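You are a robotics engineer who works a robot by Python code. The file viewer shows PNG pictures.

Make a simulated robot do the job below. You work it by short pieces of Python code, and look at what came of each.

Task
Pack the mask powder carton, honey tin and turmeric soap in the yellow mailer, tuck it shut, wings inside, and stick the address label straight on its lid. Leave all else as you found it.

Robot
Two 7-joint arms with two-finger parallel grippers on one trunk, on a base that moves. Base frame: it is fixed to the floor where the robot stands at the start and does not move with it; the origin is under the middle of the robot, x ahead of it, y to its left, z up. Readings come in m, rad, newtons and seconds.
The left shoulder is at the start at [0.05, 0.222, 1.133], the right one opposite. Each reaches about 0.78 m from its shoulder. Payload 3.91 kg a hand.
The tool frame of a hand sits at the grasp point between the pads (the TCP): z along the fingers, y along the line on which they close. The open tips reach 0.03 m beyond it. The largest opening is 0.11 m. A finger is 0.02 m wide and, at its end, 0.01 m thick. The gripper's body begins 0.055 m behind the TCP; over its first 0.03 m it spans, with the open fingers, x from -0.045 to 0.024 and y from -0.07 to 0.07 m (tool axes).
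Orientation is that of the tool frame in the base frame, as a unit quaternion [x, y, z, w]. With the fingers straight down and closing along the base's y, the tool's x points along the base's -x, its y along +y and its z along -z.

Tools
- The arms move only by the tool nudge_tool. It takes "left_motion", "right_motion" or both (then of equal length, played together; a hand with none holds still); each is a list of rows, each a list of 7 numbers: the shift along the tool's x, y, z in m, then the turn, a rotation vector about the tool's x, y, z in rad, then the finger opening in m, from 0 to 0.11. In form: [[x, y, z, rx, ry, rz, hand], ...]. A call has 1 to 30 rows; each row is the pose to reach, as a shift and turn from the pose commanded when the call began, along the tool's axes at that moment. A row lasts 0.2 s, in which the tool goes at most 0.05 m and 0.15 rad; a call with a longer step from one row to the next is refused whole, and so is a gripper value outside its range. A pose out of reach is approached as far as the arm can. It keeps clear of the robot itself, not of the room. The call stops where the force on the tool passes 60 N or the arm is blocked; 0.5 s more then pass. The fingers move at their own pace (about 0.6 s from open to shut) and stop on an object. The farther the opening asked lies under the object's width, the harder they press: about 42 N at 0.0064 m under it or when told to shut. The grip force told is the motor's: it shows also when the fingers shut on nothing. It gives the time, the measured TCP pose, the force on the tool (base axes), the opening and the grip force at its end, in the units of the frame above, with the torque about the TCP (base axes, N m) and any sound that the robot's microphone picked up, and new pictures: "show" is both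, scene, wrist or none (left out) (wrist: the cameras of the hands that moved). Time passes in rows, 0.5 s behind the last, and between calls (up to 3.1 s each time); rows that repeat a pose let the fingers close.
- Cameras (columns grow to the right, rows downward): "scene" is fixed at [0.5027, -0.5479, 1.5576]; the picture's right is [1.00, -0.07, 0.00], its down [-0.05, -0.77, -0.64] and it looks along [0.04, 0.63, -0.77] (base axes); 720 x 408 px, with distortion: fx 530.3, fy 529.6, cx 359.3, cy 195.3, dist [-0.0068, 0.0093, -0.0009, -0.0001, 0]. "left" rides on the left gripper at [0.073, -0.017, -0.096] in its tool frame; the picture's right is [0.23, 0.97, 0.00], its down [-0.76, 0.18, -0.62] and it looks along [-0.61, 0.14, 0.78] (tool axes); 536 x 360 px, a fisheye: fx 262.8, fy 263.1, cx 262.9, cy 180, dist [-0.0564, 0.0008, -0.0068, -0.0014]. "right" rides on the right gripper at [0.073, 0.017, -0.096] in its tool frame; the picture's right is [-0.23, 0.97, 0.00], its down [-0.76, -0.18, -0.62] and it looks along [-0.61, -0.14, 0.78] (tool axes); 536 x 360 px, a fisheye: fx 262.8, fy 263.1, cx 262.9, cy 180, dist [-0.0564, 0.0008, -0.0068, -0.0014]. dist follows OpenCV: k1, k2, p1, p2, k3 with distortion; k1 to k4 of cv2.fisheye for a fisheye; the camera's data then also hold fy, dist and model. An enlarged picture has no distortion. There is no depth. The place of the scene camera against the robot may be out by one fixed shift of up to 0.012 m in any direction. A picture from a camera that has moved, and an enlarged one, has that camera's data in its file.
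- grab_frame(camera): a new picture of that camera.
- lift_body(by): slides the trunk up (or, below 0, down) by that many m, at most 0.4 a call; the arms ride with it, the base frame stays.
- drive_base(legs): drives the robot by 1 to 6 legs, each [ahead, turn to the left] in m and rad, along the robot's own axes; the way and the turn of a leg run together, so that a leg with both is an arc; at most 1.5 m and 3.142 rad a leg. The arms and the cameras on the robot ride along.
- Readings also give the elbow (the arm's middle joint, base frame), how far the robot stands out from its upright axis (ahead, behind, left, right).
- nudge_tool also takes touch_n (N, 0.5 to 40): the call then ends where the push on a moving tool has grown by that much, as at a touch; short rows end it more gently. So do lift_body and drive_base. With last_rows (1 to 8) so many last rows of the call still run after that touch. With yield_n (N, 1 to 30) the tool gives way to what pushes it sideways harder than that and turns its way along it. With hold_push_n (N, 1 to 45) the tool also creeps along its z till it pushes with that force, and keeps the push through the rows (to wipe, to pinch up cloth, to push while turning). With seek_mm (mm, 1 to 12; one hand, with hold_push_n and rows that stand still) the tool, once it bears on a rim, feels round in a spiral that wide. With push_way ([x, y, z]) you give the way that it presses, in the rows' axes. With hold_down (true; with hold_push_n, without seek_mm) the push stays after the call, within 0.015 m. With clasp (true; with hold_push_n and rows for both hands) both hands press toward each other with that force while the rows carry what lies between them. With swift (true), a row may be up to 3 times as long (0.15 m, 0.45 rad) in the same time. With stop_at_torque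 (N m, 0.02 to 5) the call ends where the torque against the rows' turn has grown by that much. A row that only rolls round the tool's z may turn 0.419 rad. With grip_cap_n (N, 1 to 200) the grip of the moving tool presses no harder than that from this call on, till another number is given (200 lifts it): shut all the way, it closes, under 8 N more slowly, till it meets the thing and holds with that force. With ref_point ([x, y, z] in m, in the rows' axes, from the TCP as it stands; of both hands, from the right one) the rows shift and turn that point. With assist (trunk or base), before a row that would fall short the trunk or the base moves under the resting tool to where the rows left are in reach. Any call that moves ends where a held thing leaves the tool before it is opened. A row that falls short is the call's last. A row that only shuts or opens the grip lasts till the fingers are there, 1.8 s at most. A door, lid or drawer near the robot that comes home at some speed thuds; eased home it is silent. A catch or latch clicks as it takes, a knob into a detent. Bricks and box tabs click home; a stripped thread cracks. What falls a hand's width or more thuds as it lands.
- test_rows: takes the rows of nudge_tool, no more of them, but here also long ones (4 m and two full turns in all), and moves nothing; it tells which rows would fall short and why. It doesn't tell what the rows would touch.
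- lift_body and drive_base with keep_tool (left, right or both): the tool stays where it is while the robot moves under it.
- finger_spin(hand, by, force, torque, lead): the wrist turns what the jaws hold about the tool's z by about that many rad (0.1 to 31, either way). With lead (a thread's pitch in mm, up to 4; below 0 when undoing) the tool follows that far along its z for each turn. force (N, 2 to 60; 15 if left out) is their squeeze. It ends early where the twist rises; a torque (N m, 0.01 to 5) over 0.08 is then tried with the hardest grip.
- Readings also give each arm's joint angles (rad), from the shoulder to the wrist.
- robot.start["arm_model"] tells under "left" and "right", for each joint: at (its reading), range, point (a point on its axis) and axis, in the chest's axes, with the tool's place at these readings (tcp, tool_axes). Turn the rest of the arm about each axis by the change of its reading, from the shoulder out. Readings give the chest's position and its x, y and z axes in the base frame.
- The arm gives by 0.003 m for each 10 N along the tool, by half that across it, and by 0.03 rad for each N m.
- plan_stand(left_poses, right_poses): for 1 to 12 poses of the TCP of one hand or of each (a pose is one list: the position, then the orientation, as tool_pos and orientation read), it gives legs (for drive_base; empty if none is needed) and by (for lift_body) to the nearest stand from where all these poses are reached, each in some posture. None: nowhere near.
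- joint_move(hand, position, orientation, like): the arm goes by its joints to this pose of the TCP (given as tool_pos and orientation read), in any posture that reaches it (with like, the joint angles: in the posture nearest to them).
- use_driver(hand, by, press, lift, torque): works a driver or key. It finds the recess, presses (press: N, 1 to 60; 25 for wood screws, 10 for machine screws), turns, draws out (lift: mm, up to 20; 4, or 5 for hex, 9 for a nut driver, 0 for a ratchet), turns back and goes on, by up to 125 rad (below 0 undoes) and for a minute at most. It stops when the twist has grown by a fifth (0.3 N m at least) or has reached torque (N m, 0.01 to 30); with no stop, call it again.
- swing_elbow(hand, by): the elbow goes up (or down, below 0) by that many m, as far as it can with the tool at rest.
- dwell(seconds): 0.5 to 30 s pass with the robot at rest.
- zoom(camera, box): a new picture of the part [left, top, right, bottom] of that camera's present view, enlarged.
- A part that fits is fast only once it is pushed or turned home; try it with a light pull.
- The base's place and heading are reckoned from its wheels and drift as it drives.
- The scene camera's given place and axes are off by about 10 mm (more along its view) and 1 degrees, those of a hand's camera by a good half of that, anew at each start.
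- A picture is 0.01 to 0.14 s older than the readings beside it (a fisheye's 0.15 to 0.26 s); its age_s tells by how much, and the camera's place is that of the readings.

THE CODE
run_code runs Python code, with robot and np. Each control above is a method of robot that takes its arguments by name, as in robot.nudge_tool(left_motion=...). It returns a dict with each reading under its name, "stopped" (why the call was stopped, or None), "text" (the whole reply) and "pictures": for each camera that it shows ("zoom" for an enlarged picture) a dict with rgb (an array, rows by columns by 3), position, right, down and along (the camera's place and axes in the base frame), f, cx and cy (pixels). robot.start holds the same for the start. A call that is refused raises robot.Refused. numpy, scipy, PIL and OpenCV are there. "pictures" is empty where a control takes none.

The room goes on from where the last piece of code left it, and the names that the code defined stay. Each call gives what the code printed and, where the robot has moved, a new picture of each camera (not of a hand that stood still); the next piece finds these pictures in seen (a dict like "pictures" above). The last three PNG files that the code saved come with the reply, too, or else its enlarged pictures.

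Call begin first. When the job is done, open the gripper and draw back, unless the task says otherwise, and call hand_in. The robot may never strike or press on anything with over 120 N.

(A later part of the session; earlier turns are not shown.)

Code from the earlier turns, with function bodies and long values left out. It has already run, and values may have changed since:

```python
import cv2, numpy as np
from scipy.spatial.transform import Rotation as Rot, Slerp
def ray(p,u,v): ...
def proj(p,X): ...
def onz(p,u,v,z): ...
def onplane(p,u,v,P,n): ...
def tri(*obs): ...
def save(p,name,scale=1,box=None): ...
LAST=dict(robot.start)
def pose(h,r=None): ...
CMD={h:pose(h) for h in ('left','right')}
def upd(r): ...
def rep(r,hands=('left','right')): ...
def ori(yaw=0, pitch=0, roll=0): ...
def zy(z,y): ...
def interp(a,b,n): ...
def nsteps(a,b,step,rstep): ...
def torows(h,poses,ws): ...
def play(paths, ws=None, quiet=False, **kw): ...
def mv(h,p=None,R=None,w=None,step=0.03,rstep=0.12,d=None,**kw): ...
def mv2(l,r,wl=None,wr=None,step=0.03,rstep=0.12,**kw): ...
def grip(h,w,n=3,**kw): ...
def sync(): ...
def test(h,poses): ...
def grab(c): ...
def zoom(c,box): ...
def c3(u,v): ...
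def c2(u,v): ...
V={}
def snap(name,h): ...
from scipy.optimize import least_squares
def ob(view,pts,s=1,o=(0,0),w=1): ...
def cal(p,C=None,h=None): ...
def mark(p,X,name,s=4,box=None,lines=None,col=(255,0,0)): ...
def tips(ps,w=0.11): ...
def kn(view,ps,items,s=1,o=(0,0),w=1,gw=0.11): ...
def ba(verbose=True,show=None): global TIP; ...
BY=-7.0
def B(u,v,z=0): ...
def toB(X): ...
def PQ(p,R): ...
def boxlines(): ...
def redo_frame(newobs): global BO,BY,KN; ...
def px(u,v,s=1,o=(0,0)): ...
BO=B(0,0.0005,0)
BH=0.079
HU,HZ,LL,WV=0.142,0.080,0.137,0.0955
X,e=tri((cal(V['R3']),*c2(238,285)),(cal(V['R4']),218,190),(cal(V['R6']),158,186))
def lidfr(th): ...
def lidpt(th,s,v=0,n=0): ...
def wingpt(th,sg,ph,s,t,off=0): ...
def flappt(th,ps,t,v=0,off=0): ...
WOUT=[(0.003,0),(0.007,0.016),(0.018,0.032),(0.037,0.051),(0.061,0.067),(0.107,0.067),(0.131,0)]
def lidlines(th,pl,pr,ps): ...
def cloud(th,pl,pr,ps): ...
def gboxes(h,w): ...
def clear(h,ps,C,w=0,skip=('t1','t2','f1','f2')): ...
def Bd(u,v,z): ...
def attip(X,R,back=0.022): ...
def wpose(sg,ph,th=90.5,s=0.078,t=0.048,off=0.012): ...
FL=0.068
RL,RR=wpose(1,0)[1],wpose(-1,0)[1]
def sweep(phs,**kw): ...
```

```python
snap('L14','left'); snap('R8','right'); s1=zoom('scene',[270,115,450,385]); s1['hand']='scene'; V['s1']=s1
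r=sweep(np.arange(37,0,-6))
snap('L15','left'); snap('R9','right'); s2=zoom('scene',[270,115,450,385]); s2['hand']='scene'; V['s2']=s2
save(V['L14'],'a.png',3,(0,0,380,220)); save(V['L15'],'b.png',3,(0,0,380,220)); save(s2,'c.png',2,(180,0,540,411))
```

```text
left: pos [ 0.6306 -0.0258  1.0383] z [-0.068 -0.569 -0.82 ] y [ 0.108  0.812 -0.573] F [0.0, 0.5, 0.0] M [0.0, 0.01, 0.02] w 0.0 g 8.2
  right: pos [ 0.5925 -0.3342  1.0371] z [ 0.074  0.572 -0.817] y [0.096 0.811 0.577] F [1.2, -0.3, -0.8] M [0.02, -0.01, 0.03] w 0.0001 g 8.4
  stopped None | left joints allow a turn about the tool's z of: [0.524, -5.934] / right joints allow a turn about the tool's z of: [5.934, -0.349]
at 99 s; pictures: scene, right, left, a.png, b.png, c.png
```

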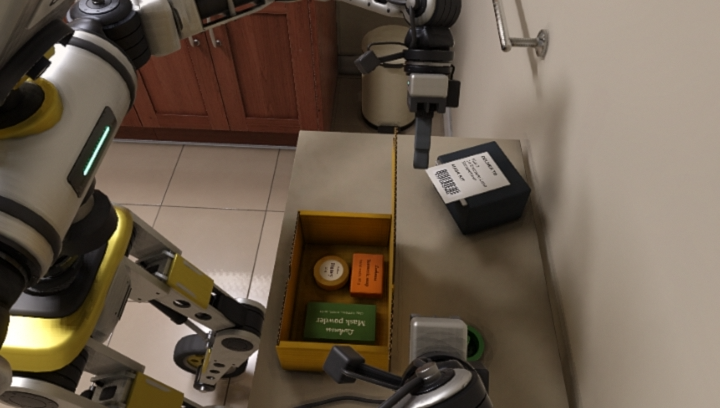

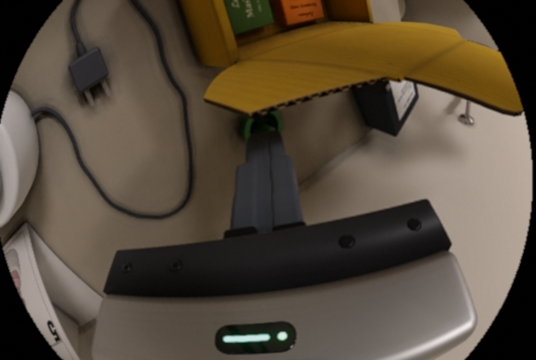

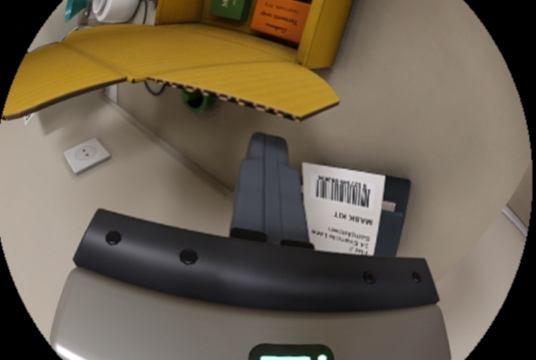

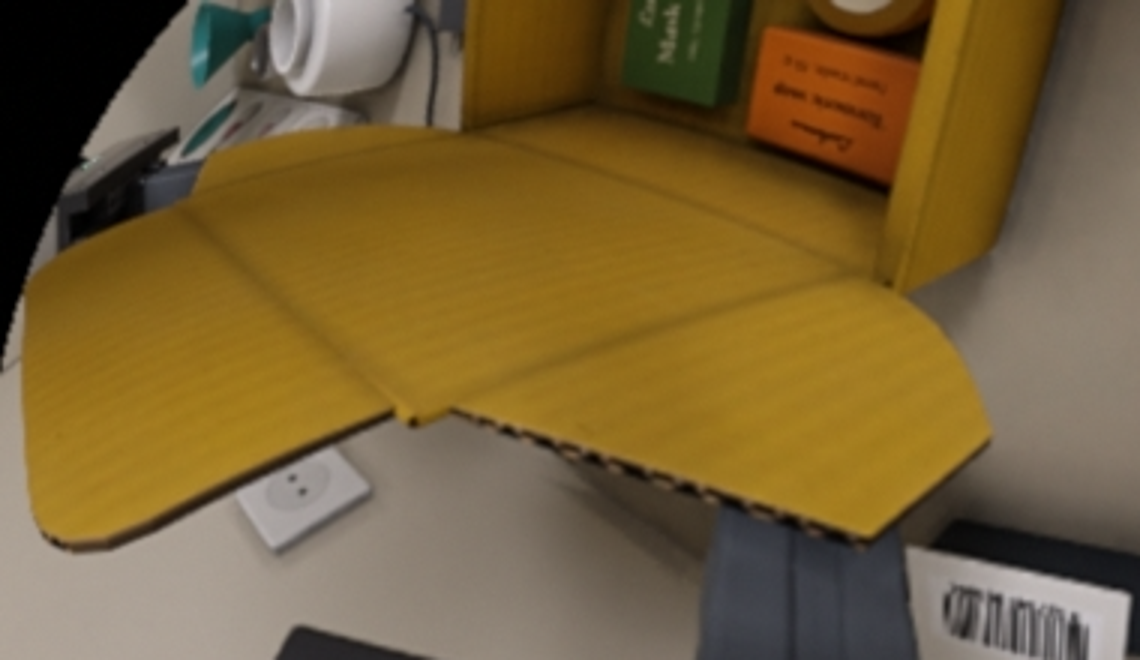

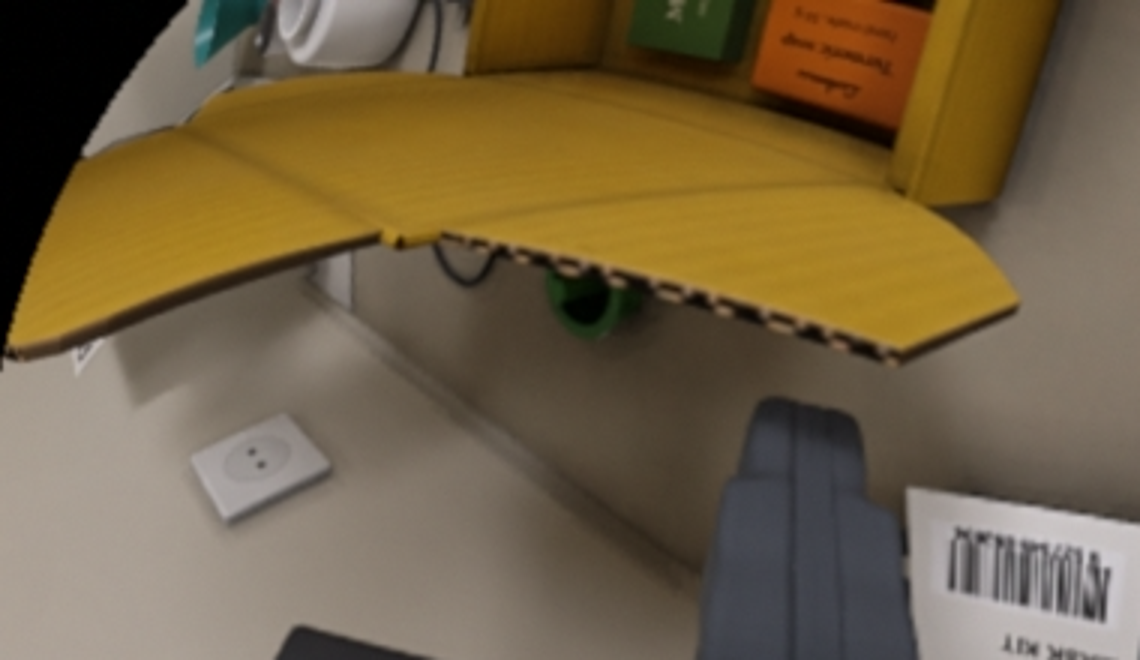

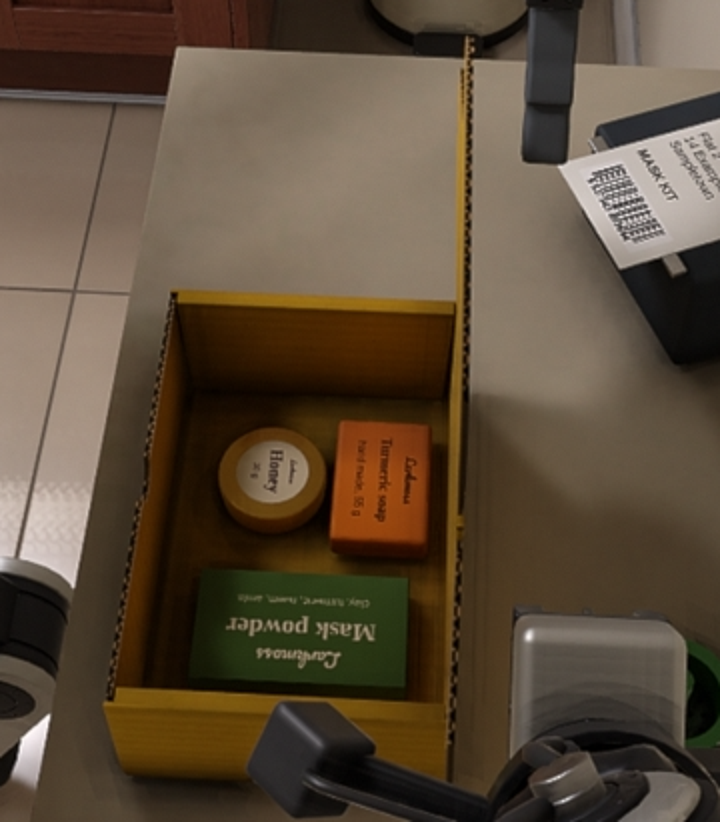

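```python
ST=dict(th=90.5,pl=0,pr=0,ps=0)
def mpts(th,pl,pr,ps):
    return dict(bFL=[0,.1082,BH],bFR=[0,-.1082,BH],n1=[0,-.0105,BH],n2=[0,.0105,BH],hL=lidpt(th,0.002,WV),hR=lidpt(th,0.002,-WV),lidL=lidpt(th,LL+.001,.097),lidR=lidpt(th,LL+.001,-.097),
      wLt=wingpt(th,1,pl,.107,.067),wLl=wingpt(th,1,pl,.061,.067),wRt=wingpt(th,-1,pr,.107,.067),wRl=wingpt(th,-1,pr,.061,.067),
      fL=flappt(th,ps,FL-.004,.088),fR=flappt(th,ps,FL-.004,-.088),bBL=[.141,.1082,BH],bBR=[.141,-.1082,BH],gFL=[0,.1082,0.002],gFR=[0,-.1082,0.002],gBL=[.141,.1082,0.002],gBR=[.141,-.1082,0.002])
def P(view,pts,s=1,o=(0,0)): return [(view,n,*px(u,v,s,o)) for n,(u,v) in pts.items()]
def fit(obs,commit=True,init=None,sig=(.03,.03,10,60,60,60,60)):
    global BO,BY
    S=dict(ST); S.update(init or {}); x0=np.array([0,0,0,S['th'],S['pl'],S['pr'],S['ps']],float)
    def res(x):
        M=mpts(*x[3:]); Rz=Rot.from_euler('z',BY+x[2],degrees=True); O=B(x[0],x[1],0)
        return np.r_[np.concatenate([(proj(cal(V[v]),O+Rz.apply(M[n]))[0]-[u,w])*(300/V[v]['f'] if V[v]['hand']!='scene' else 700/V[v]['f']) for v,n,u,w in obs]),(x-x0)/np.array(sig)]
    s=least_squares(res,x0,loss='soft_l1',x_scale=[.001,.001,.5,1,1,1,1]); x=s.x
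    print('du,dv,dyaw',x[:3].round(4),'th,pl,pr,ps',x[3:].round(1),'res',res(x)[:-7].round(1))
    if commit:
        BO=B(x[0],x[1],0); BY=BY+x[2]; ST.update(th=x[3],pl=x[4],pr=x[5],ps=x[6])
    return x
BO0,BY0=BO.copy(),BY
so=P('s2',dict(bFL=(171,292),bFR=(104,704)),2,(180,0))
fit(so+P('L14',dict(lidL=(414,424),wLt=(864,545),wLl=(991,437),hL=(868,275)),3)+P('R8',dict(wRt=(257,173),wRl=(211,143),lidR=(400,133))),commit=False)
fit(so+P('L15',dict(lidL=(398,245),wLt=(893,362),wLl=(1018,304),hL=(884,186)),3)+P('R9',dict(wRt=(252,114),wRl=(204,97),lidR=(403,80))))
def over(name,file,s=2.5,box=None): mark(cal(V[name]),None,file,s,box,lidlines(ST['th'],ST['pl'],ST['pr'],ST['ps'])+boxlines())
over('R9','a.png',2.5,(150,0,536,200)); over('s2','b.png',2,(180,0,540,411))
```

```text
du,dv,dyaw [-0.0239  0.004   0.0961] th,pl,pr,ps [83.9  2.5  1.1  0. ] res [ 1.6 -3.7  0.4 -5.  -1.8 -0.6 -0.3 -1.6 -2.1  0.8 -7.2 -2.   6.   0.1  6.1 -1.4  0.6  1. ]
du,dv,dyaw [-0.0247  0.0033  0.0671] th,pl,pr,ps [89.1  1.   1.4  0. ] res [ 0.9 -3.2 -0.7 -4.4  0.  -0.5 -0.2 -1.3 -2.5  0.9 -9.2 -2.6  0.4 -0.5  2.8  0.2  0.6  1.5]
at 99 s; pictures: a.png, b.png
```

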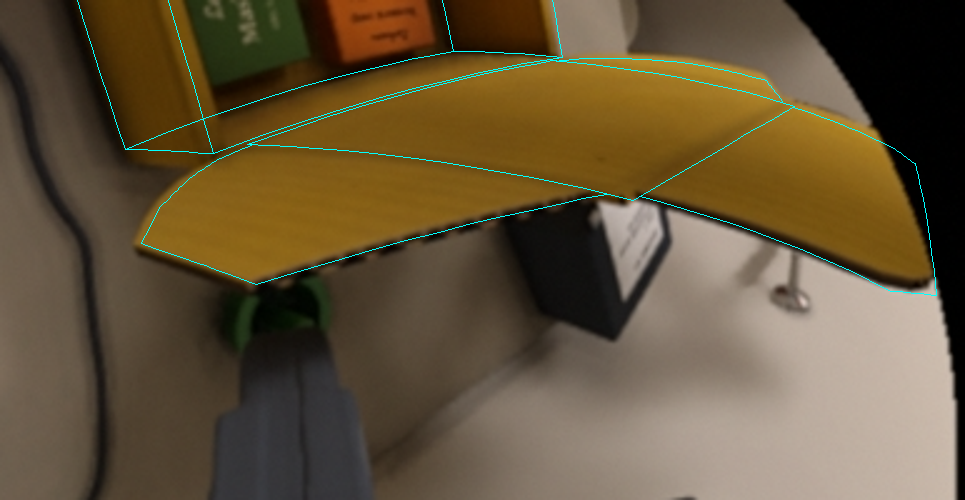

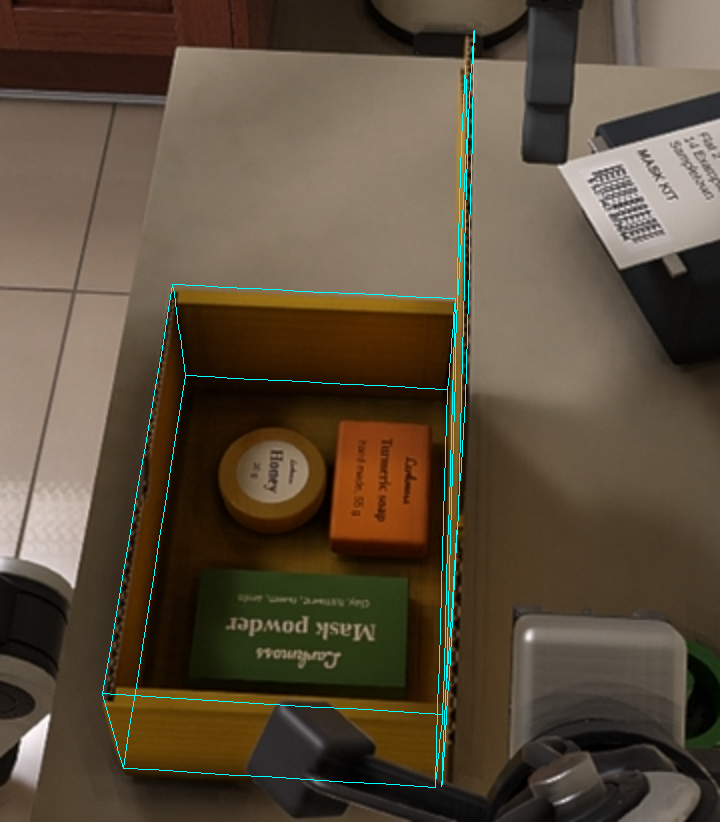

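```python
BO=B(0,-0.001,0)
def holdR(sg,tilt=50,th=None):
    th=ST['th'] if th is None else th
    a,m=lidfr(th); e=np.array([0,sg,0.])
    z=-e*np.sin(np.radians(tilt))-a*np.cos(np.radians(tilt)); x=a*np.sin(np.radians(tilt))-e*np.cos(np.radians(tilt))
    return zy(Bd(*z),Bd(*np.cross(z,x)))
def holdpose(sg,back=0):
    R=holdR(sg); return (B(*lidpt(ST['th'],0.118,sg*0.058))-R.apply([0,0,0.029+back]),R)
hp=holdpose(-1); print(toB(hp[0]),clear('right',hp,cloud(ST['th'],0,0,0)))
test('right',[(B(0.18,-0.21,0.28),CMD['right'][1]),holdpose(-1,0.10),hp])
r=mv('right',B(0.18,-0.21,0.28),quiet=True)
r=mv('right',*holdpose(-1,0.10),w=0.03,quiet=True)
r=mv('right',*holdpose(-1,0.07),w=0.03)
print(LAST['right_joint angles'])
snap('R10','right'); over('R10','a.png',2.5,(100,0,500,260))
```

```text
[ 0.14   -0.0802  0.2166] ('body', 0.015)
every row is in reach
  right: pos [ 0.5576 -0.304   1.124 ] z [ 0.104  0.758 -0.644] y [ 0.993 -0.119  0.021] F [-0.1, -0.1, -0.7] M [0.05, -0.02, 0.03] w 0.0301 g 0.0
  stopped None | right joints allow a turn about the tool's z of: [4.363, -2.094]
[2.236, 0.941, -2.145, 1.684, -0.421, 1.059, -1.19]
at 104 s; pictures: scene, right, a.png
```

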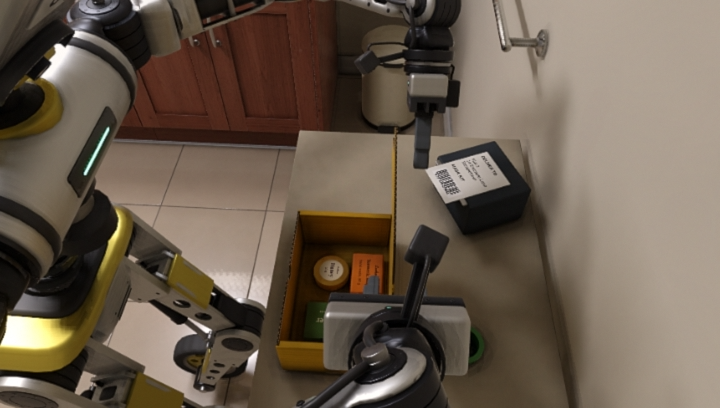

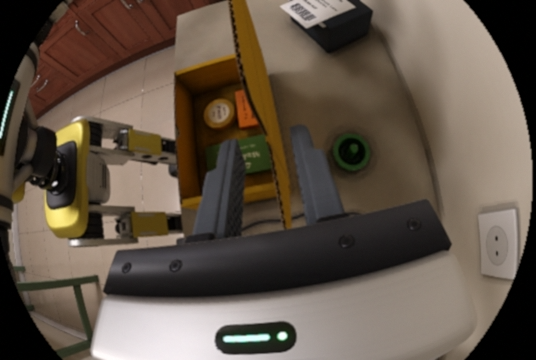

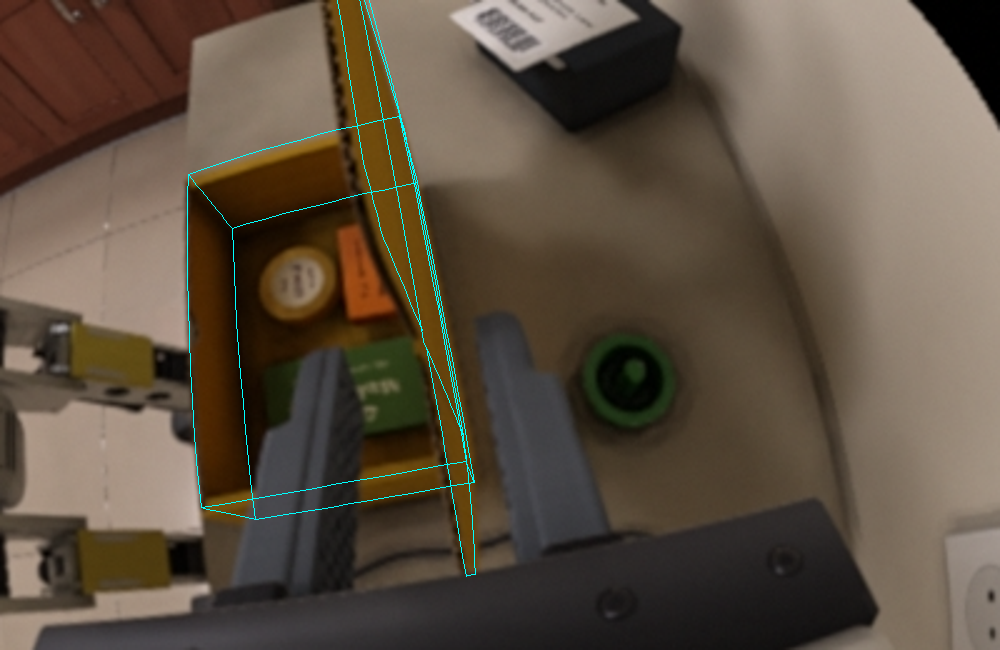

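```python
hp=holdpose(-1); hp=(hp[0]+Bd(-0.0015,0,0),hp[1])
r=mv('right',*hp,step=0.006,touch_n=2,quiet=True)
if not r['bad']:
    r=grip('right',0.0,n=5,grip_cap_n=25)
    d=Bd(0.025,0,0)
    r=mv2((CMD['left'][0]+Bd(0.018,0,0),CMD['left'][1]),(CMD['right'][0]+d,CMD['right'][1]),step=0.004)
    s=zoom('scene',[270,115,450,385]); s['hand']='scene'; V['s3']=s
    BO=BO+d
    snap('L16','left'); over('L16','a.png',2.5,(0,0,400,240)); over('s3','b.png',2,(180,0,540,411))
```

```text
right: pos [ 0.5633 -0.2525  1.0771] z [ 0.103  0.763 -0.639] y [ 0.993 -0.116  0.022] F [0.2, 1.2, 1.2] M [0.0, -0.07, 0.03] w 0.0023 g 27.3
  stopped None | right joints allow a turn about the tool's z of: [4.538, -2.094]
  left: pos [ 0.6493 -0.0288  1.0384] z [-0.069 -0.571 -0.818] y [ 0.106  0.812 -0.575] F [-0.9, -0.2, 1.0] M [0.0, -0.01, -0.02] w 0.0 g 8.6
  right: pos [ 0.5884 -0.2543  1.0784] z [ 0.103  0.763 -0.638] y [ 0.993 -0.118  0.019] F [0.4, 0.2, 1.2] M [-0.31, 0.18, 0.01] w 0.0023 g 27.2
  stopped None | left joints allow a turn about the tool's z of: [0.524, -5.934] / right joints allow a turn about the tool's z of: [4.538, -2.094]
at 111 s; pictures: scene, right, left, a.png, b.png
```

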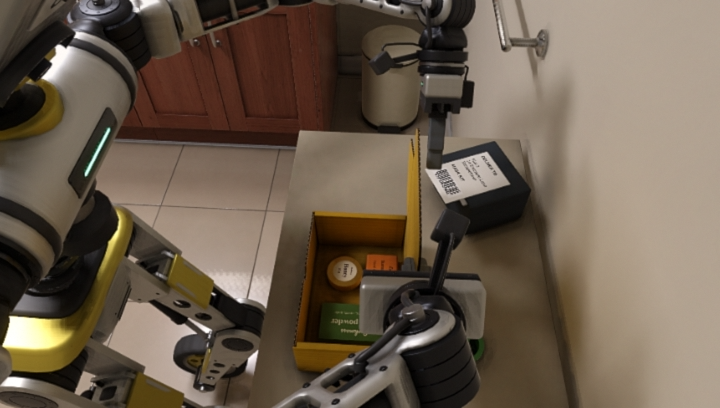

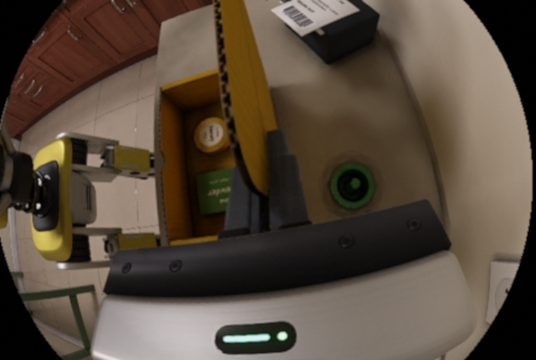

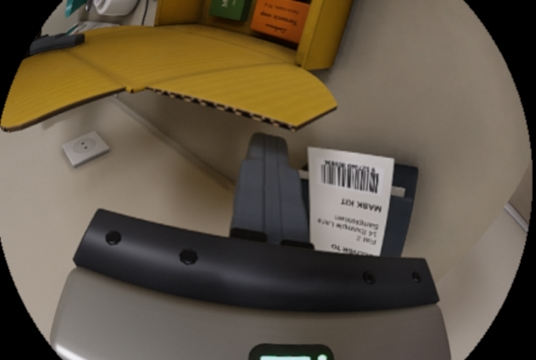

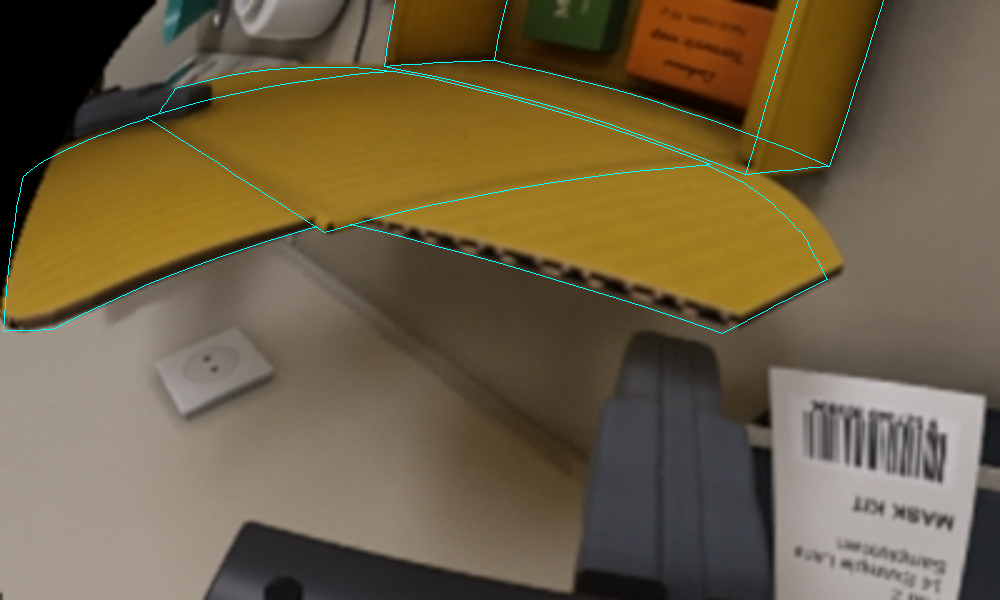

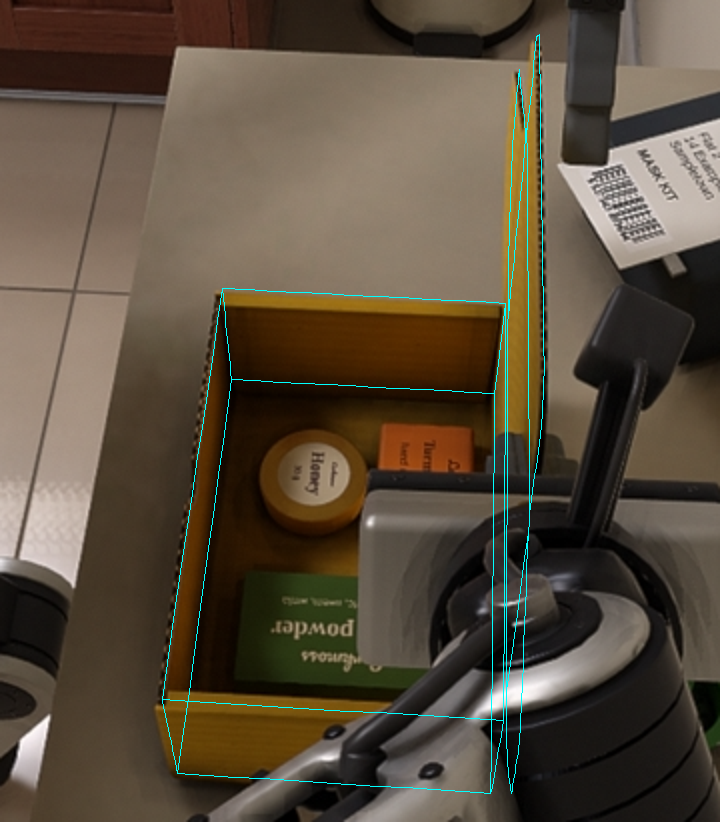

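```python
BO=B(-0.002,0.001,0); ST.update(th=89.5)
def force(t=1.0):
    r=robot.dwell(seconds=t); upd(r)
    for h in ('left','right'): print('   ',h,'F',Rot.from_euler('z',-BY,degrees=True).apply(r[h+'_ft_force']).round(2),'M',Rot.from_euler('z',-BY,degrees=True).apply(r[h+'_moment']).round(3))
force()
r=play({'left':interp(CMD['left'],wpose(1,-5,th=89.5),3)+[wpose(1,p,th=89.5) for p in np.arange(0,51,4)]})
force()
snap('L17','left'); ST.update(pl=50); over('L17','a.png',2.5,(0,0,400,240)); z=zoom('scene',[270,115,450,385])
```

```text
left F [ 0.08  1.02 -0.2 ] M [-0.002  0.02   0.01 ]
    right F [ 0.64 -1.13  0.3 ] M [0.036 0.035 0.03 ]
  left: pos [ 0.5878 -0.0238  1.0379] z [ 0.036 -0.585 -0.81 ] y [ 0.175  0.802 -0.572] F [2.6, 0.4, 0.4] M [-0.02, -0.05, 0.05] w 0.0 g 8.2
  stopped None | left joints allow a turn about the tool's z of: [0.698, -5.76]
    left F [ 3.87 -0.33  1.1 ] M [-0.032 -0.064  0.09 ]
    right F [-3.05  0.23  1.2 ] M [-0.007  0.221  0.81 ]
at 116 s; pictures: scene, left, a.png
```

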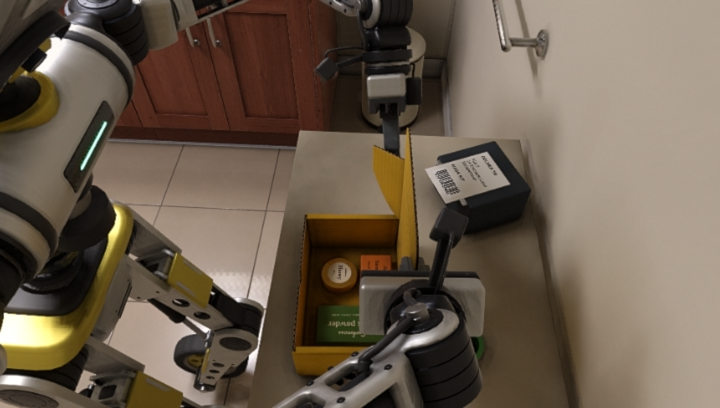

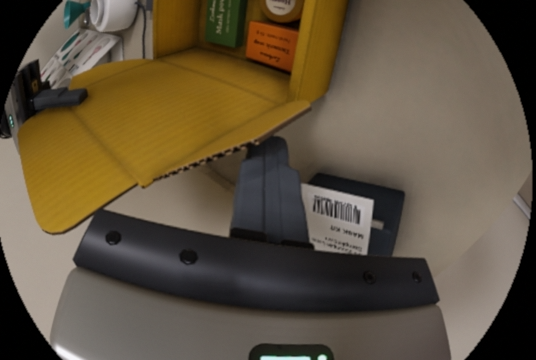

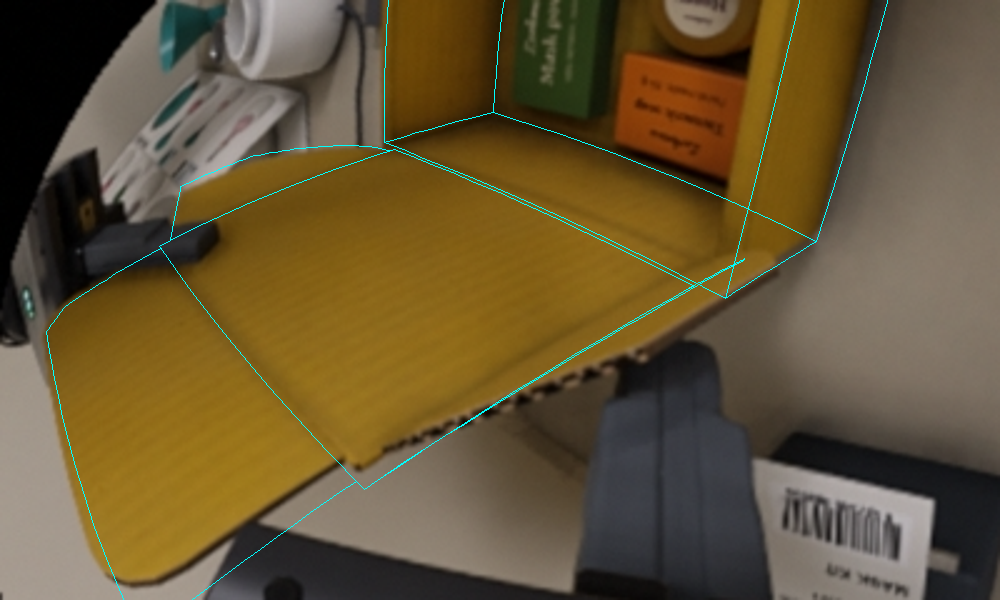

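```python
def wp(sg,p,du=0.0,**k):
    a=wpose(sg,p,**k); return (a[0]+Bd(du,0,0),a[1])
r=play({'left':[wp(1,p,-0.003,th=89.5) for p in np.arange(52,109,4)]})
force()
snap('L18','left'); ST.update(pl=108); over('L18','a.png',2.5,(0,0,400,240)); z=zoom('scene',[270,115,450,385])
```

```text
left: pos [ 0.5509 -0.0657  1.0373] z [ 0.167 -0.595 -0.786] y [ 0.261  0.795 -0.547] F [0.9, 0.8, 0.3] M [0.04, -0.03, 0.08] w 0.0 g 8.5
  stopped None | left joints allow a turn about the tool's z of: [0.873, -5.061]
    left F [ 0.55  2.08 -0.1 ] M [0.024 0.053 0.08 ]
    right F [-1.01 -2.44  0.3 ] M [0.022 0.144 0.42 ]
at 121 s; pictures: scene, left, a.png
```

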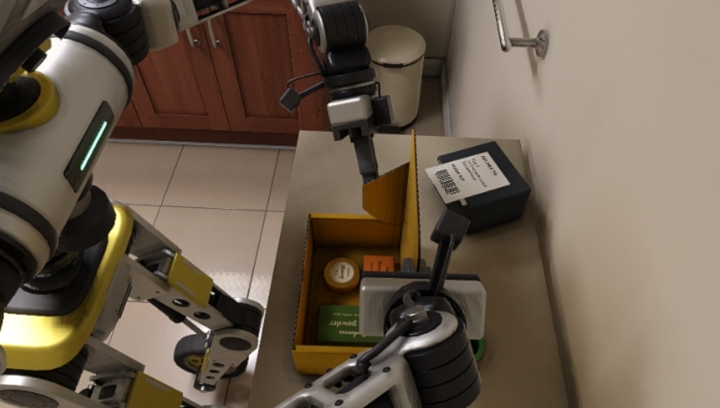

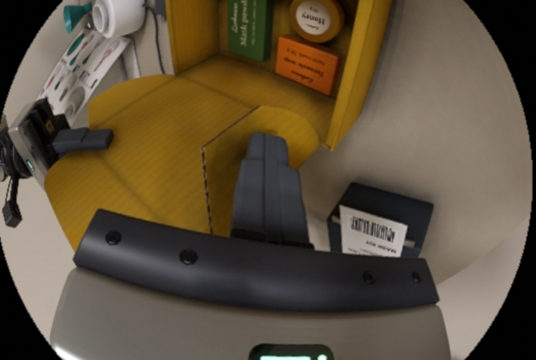

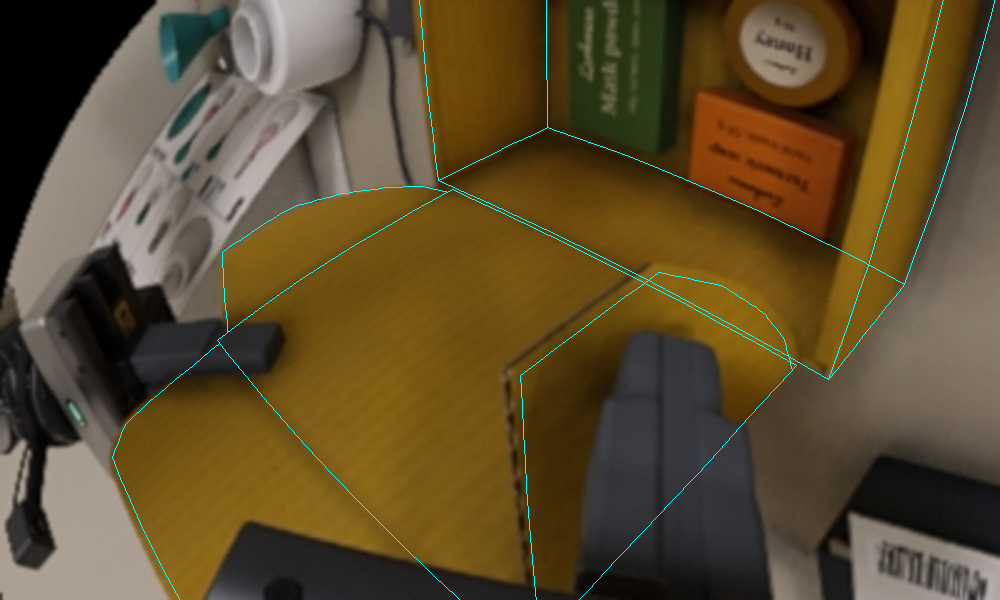

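```python
r=play({'left':[wp(1,p,-0.003,th=89.5) for p in np.arange(102,29,-6)]})
force()
snap('L19','left'); save(V['L19'],'a.png',3,(0,0,380,240)); s=zoom('scene',[270,115,450,385]); s['hand']='scene'; V['s4']=s; save(s,'b.png',2,(180,0,540,411))
```

```text
left: pos [ 0.5992 -0.0196  1.0369] z [-0.005 -0.577 -0.817] y [ 0.153  0.807 -0.571] F [0.3, 0.0, -0.7] M [-0.02, 0.0, 0.01] w 0.0 g 8.4
  stopped None | left joints allow a turn about the tool's z of: [0.698, -5.934]
    left F [ 0.35  0.45 -0.4 ] M [-0.001  0.01   0.   ]
    right F [ 0.29  0.14 -0.3 ] M [ 0.303 -0.003  0.05 ]
at 125 s; pictures: scene, left, a.png, b.png
```

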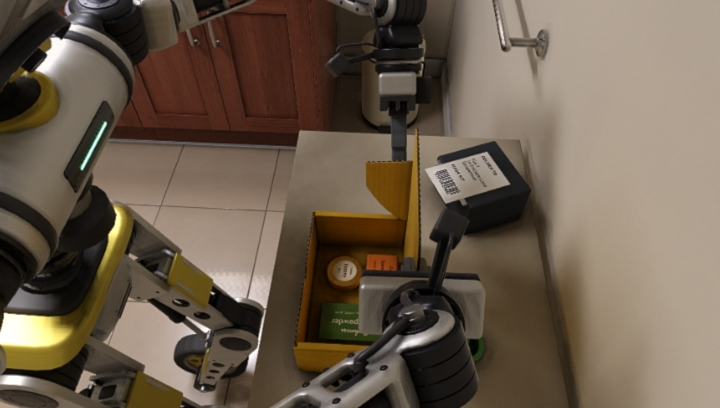

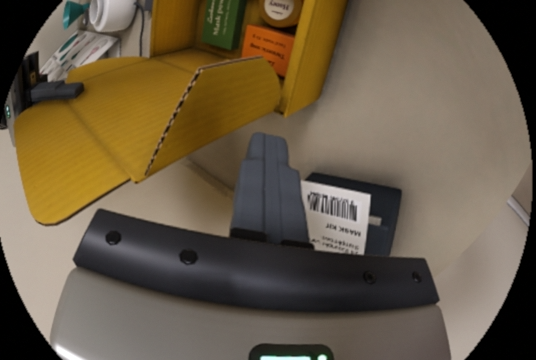

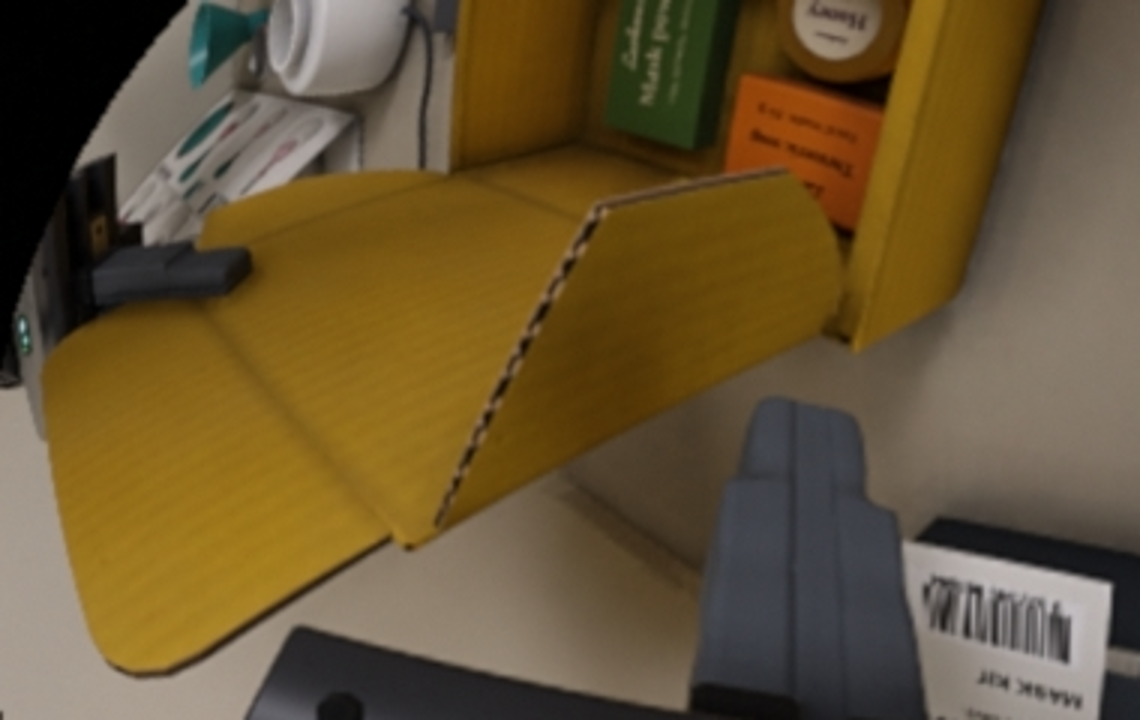

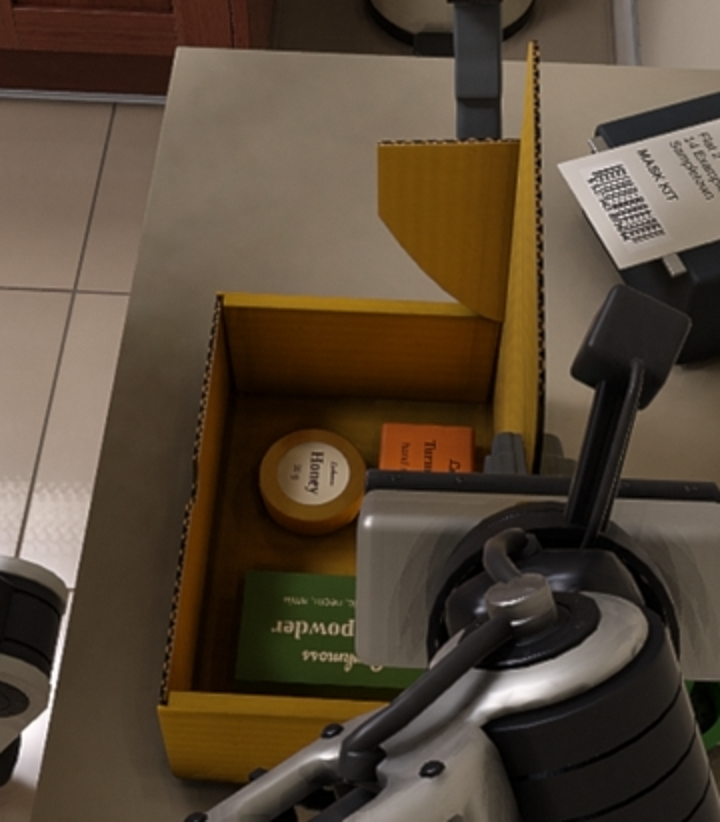

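```python
ST.update(pl=70)
fit(P('s4',dict(bFL=(217,293),bFR=(157,706),wLt=(378,144),wLl=(378,214)),2,(180,0))+P('L19',dict(lidL=(409,548),wLt=(598,208),wLl=(787,170),bBL=(856,351)),3))
robot.dwell(seconds=20)
s=zoom('scene',[270,115,450,385]); s['hand']='scene'; V['s5']=s; over('s5','b.png',2,(180,0,540,411))
```

```text
du,dv,dyaw [ 0.0025 -0.0024  0.75  ] th,pl,pr,ps [89.9 72.4  1.4  0. ] res [ 1.5 -1.   4.  -1.2  1.  -3.4  0.5 -4.5 -0.5  0.2  0.7 -0.4 -2.1 -1.  -1.7 -4.4]
at 145 s; pictures: scene, b.png
```

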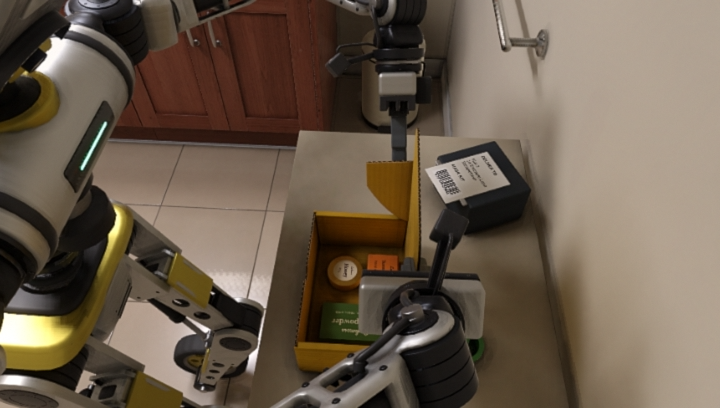

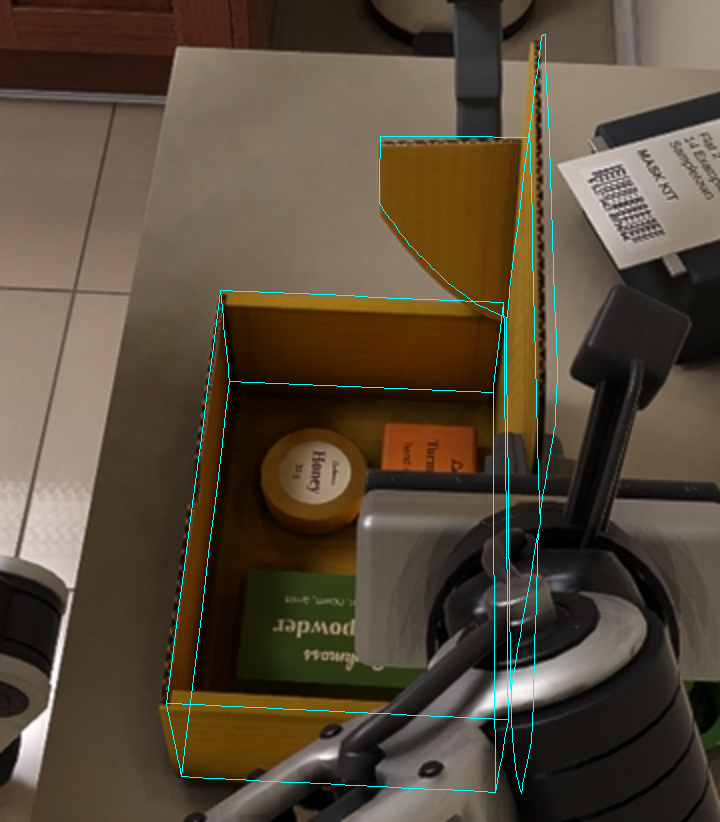

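```python
BY-=0.75; BO=B(-0.0025,0.0024,0)
r=play({'left':[wp(1,p,-0.003,th=89.5) for p in list(np.arange(38,110,8))+[110,114,118,121,123,123]]},quiet=True)
snap('L20','left'); ST.update(pl=125); over('L20','a.png',2.5,(0,0,400,240))
r=play({'left':[wp(1,p,-0.003,th=89.5) for p in np.arange(117,50,-8)]})
snap('L21','left'); ST.update(pl=87,th=89.5); over('L21','b.png',2.5,(0,0,400,240))
s=zoom('scene',[270,115,450,385]); s['hand']='scene'; V['s6']=s; over('s6','c.png',2,(180,0,540,411))
```

```text
left: pos [ 0.5788 -0.0251  1.0383] z [ 0.042 -0.586 -0.809] y [ 0.183  0.801 -0.57 ] F [0.1, -0.3, -0.6] M [0.01, 0.04, 0.01] w 0.0 g 7.9
  stopped None | left joints allow a turn about the tool's z of: [0.698, -5.411]
at 150 s; pictures: scene, left, a.png, b.png, c.png
```

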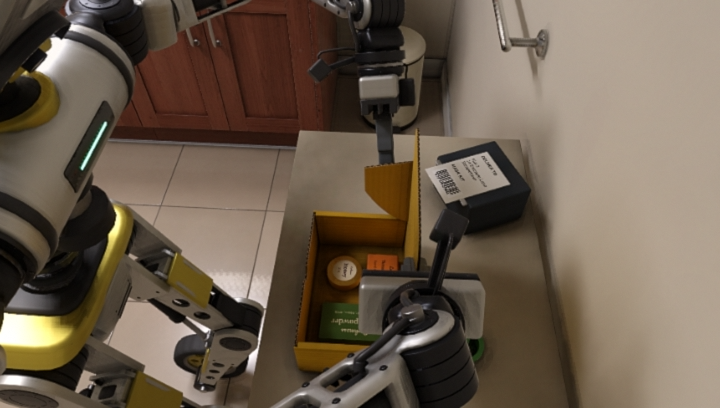

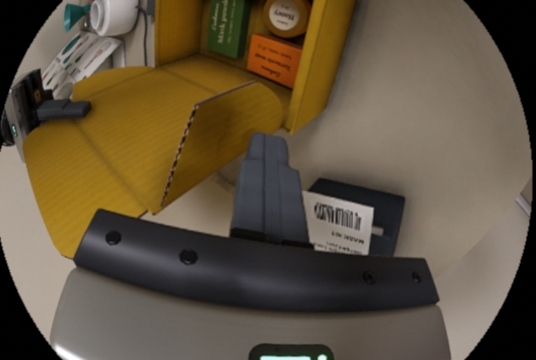

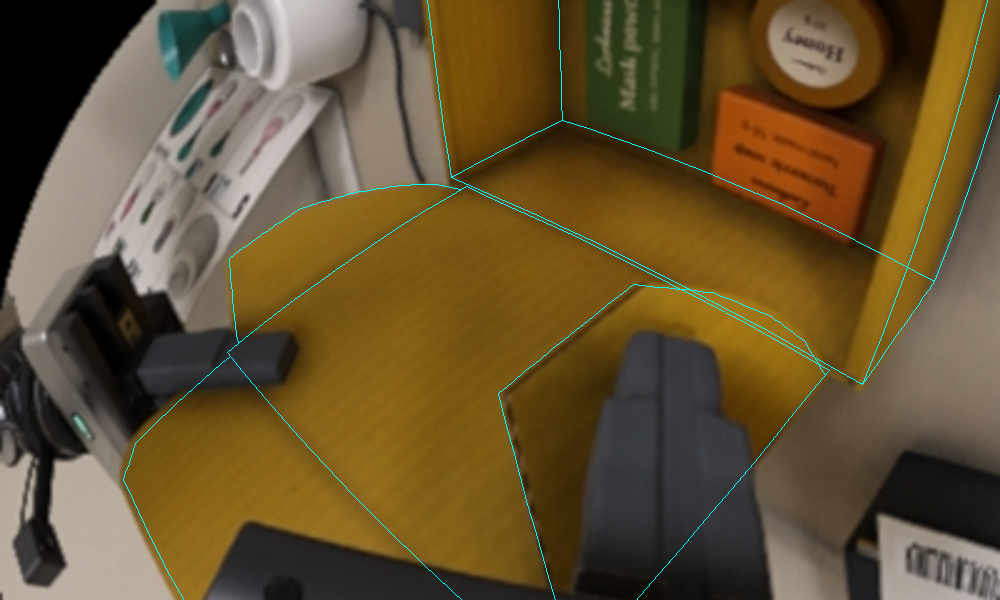

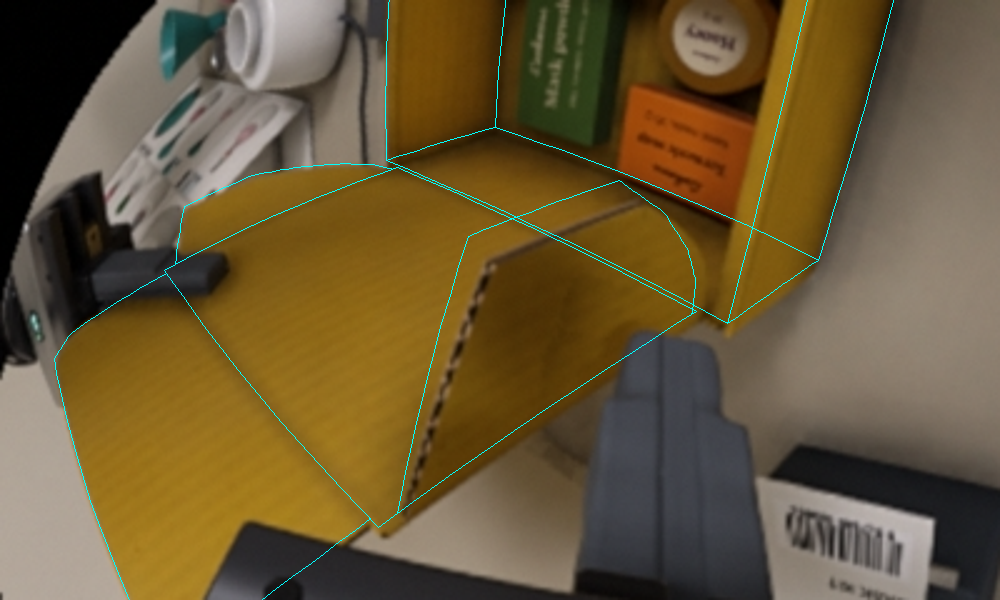

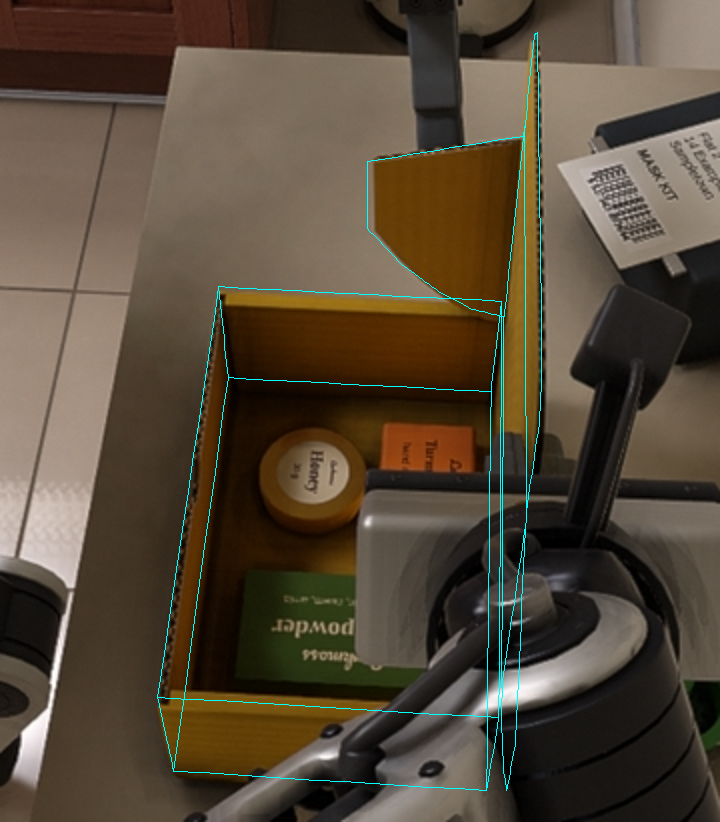

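```python
r=play({'left':[wp(1,p,-0.002,th=89.5) for p in list(np.arange(62,120,8))+[122,126,130,133,135,135]]},quiet=True)
snap('L22','left'); ST.update(pl=135); over('L22','a.png',2.5,(0,0,400,240))
r=play({'left':[wp(1,p,-0.003,th=89.5) for p in np.arange(129,50,-8)]})
snap('L23','left'); ST.update(pl=87,th=89.5); BO=B(0.001,-0.001,0); over('L23','b.png',2.5,(0,0,400,240))
s=zoom('scene',[270,115,450,385]); s['hand']='scene'; V['s7']=s; over('s7','c.png',2,(180,0,540,411))
```

```text
left: pos [ 0.5769 -0.0266  1.0377] z [ 0.049 -0.585 -0.81 ] y [ 0.187  0.802 -0.568] F [-0.8, -0.4, 0.4] M [0.0, 0.01, 0.01] w 0.0 g 8.0
  stopped None | left joints allow a turn about the tool's z of: [0.698, -5.411]
at 155 s; pictures: scene, a.png, b.png, c.png
```

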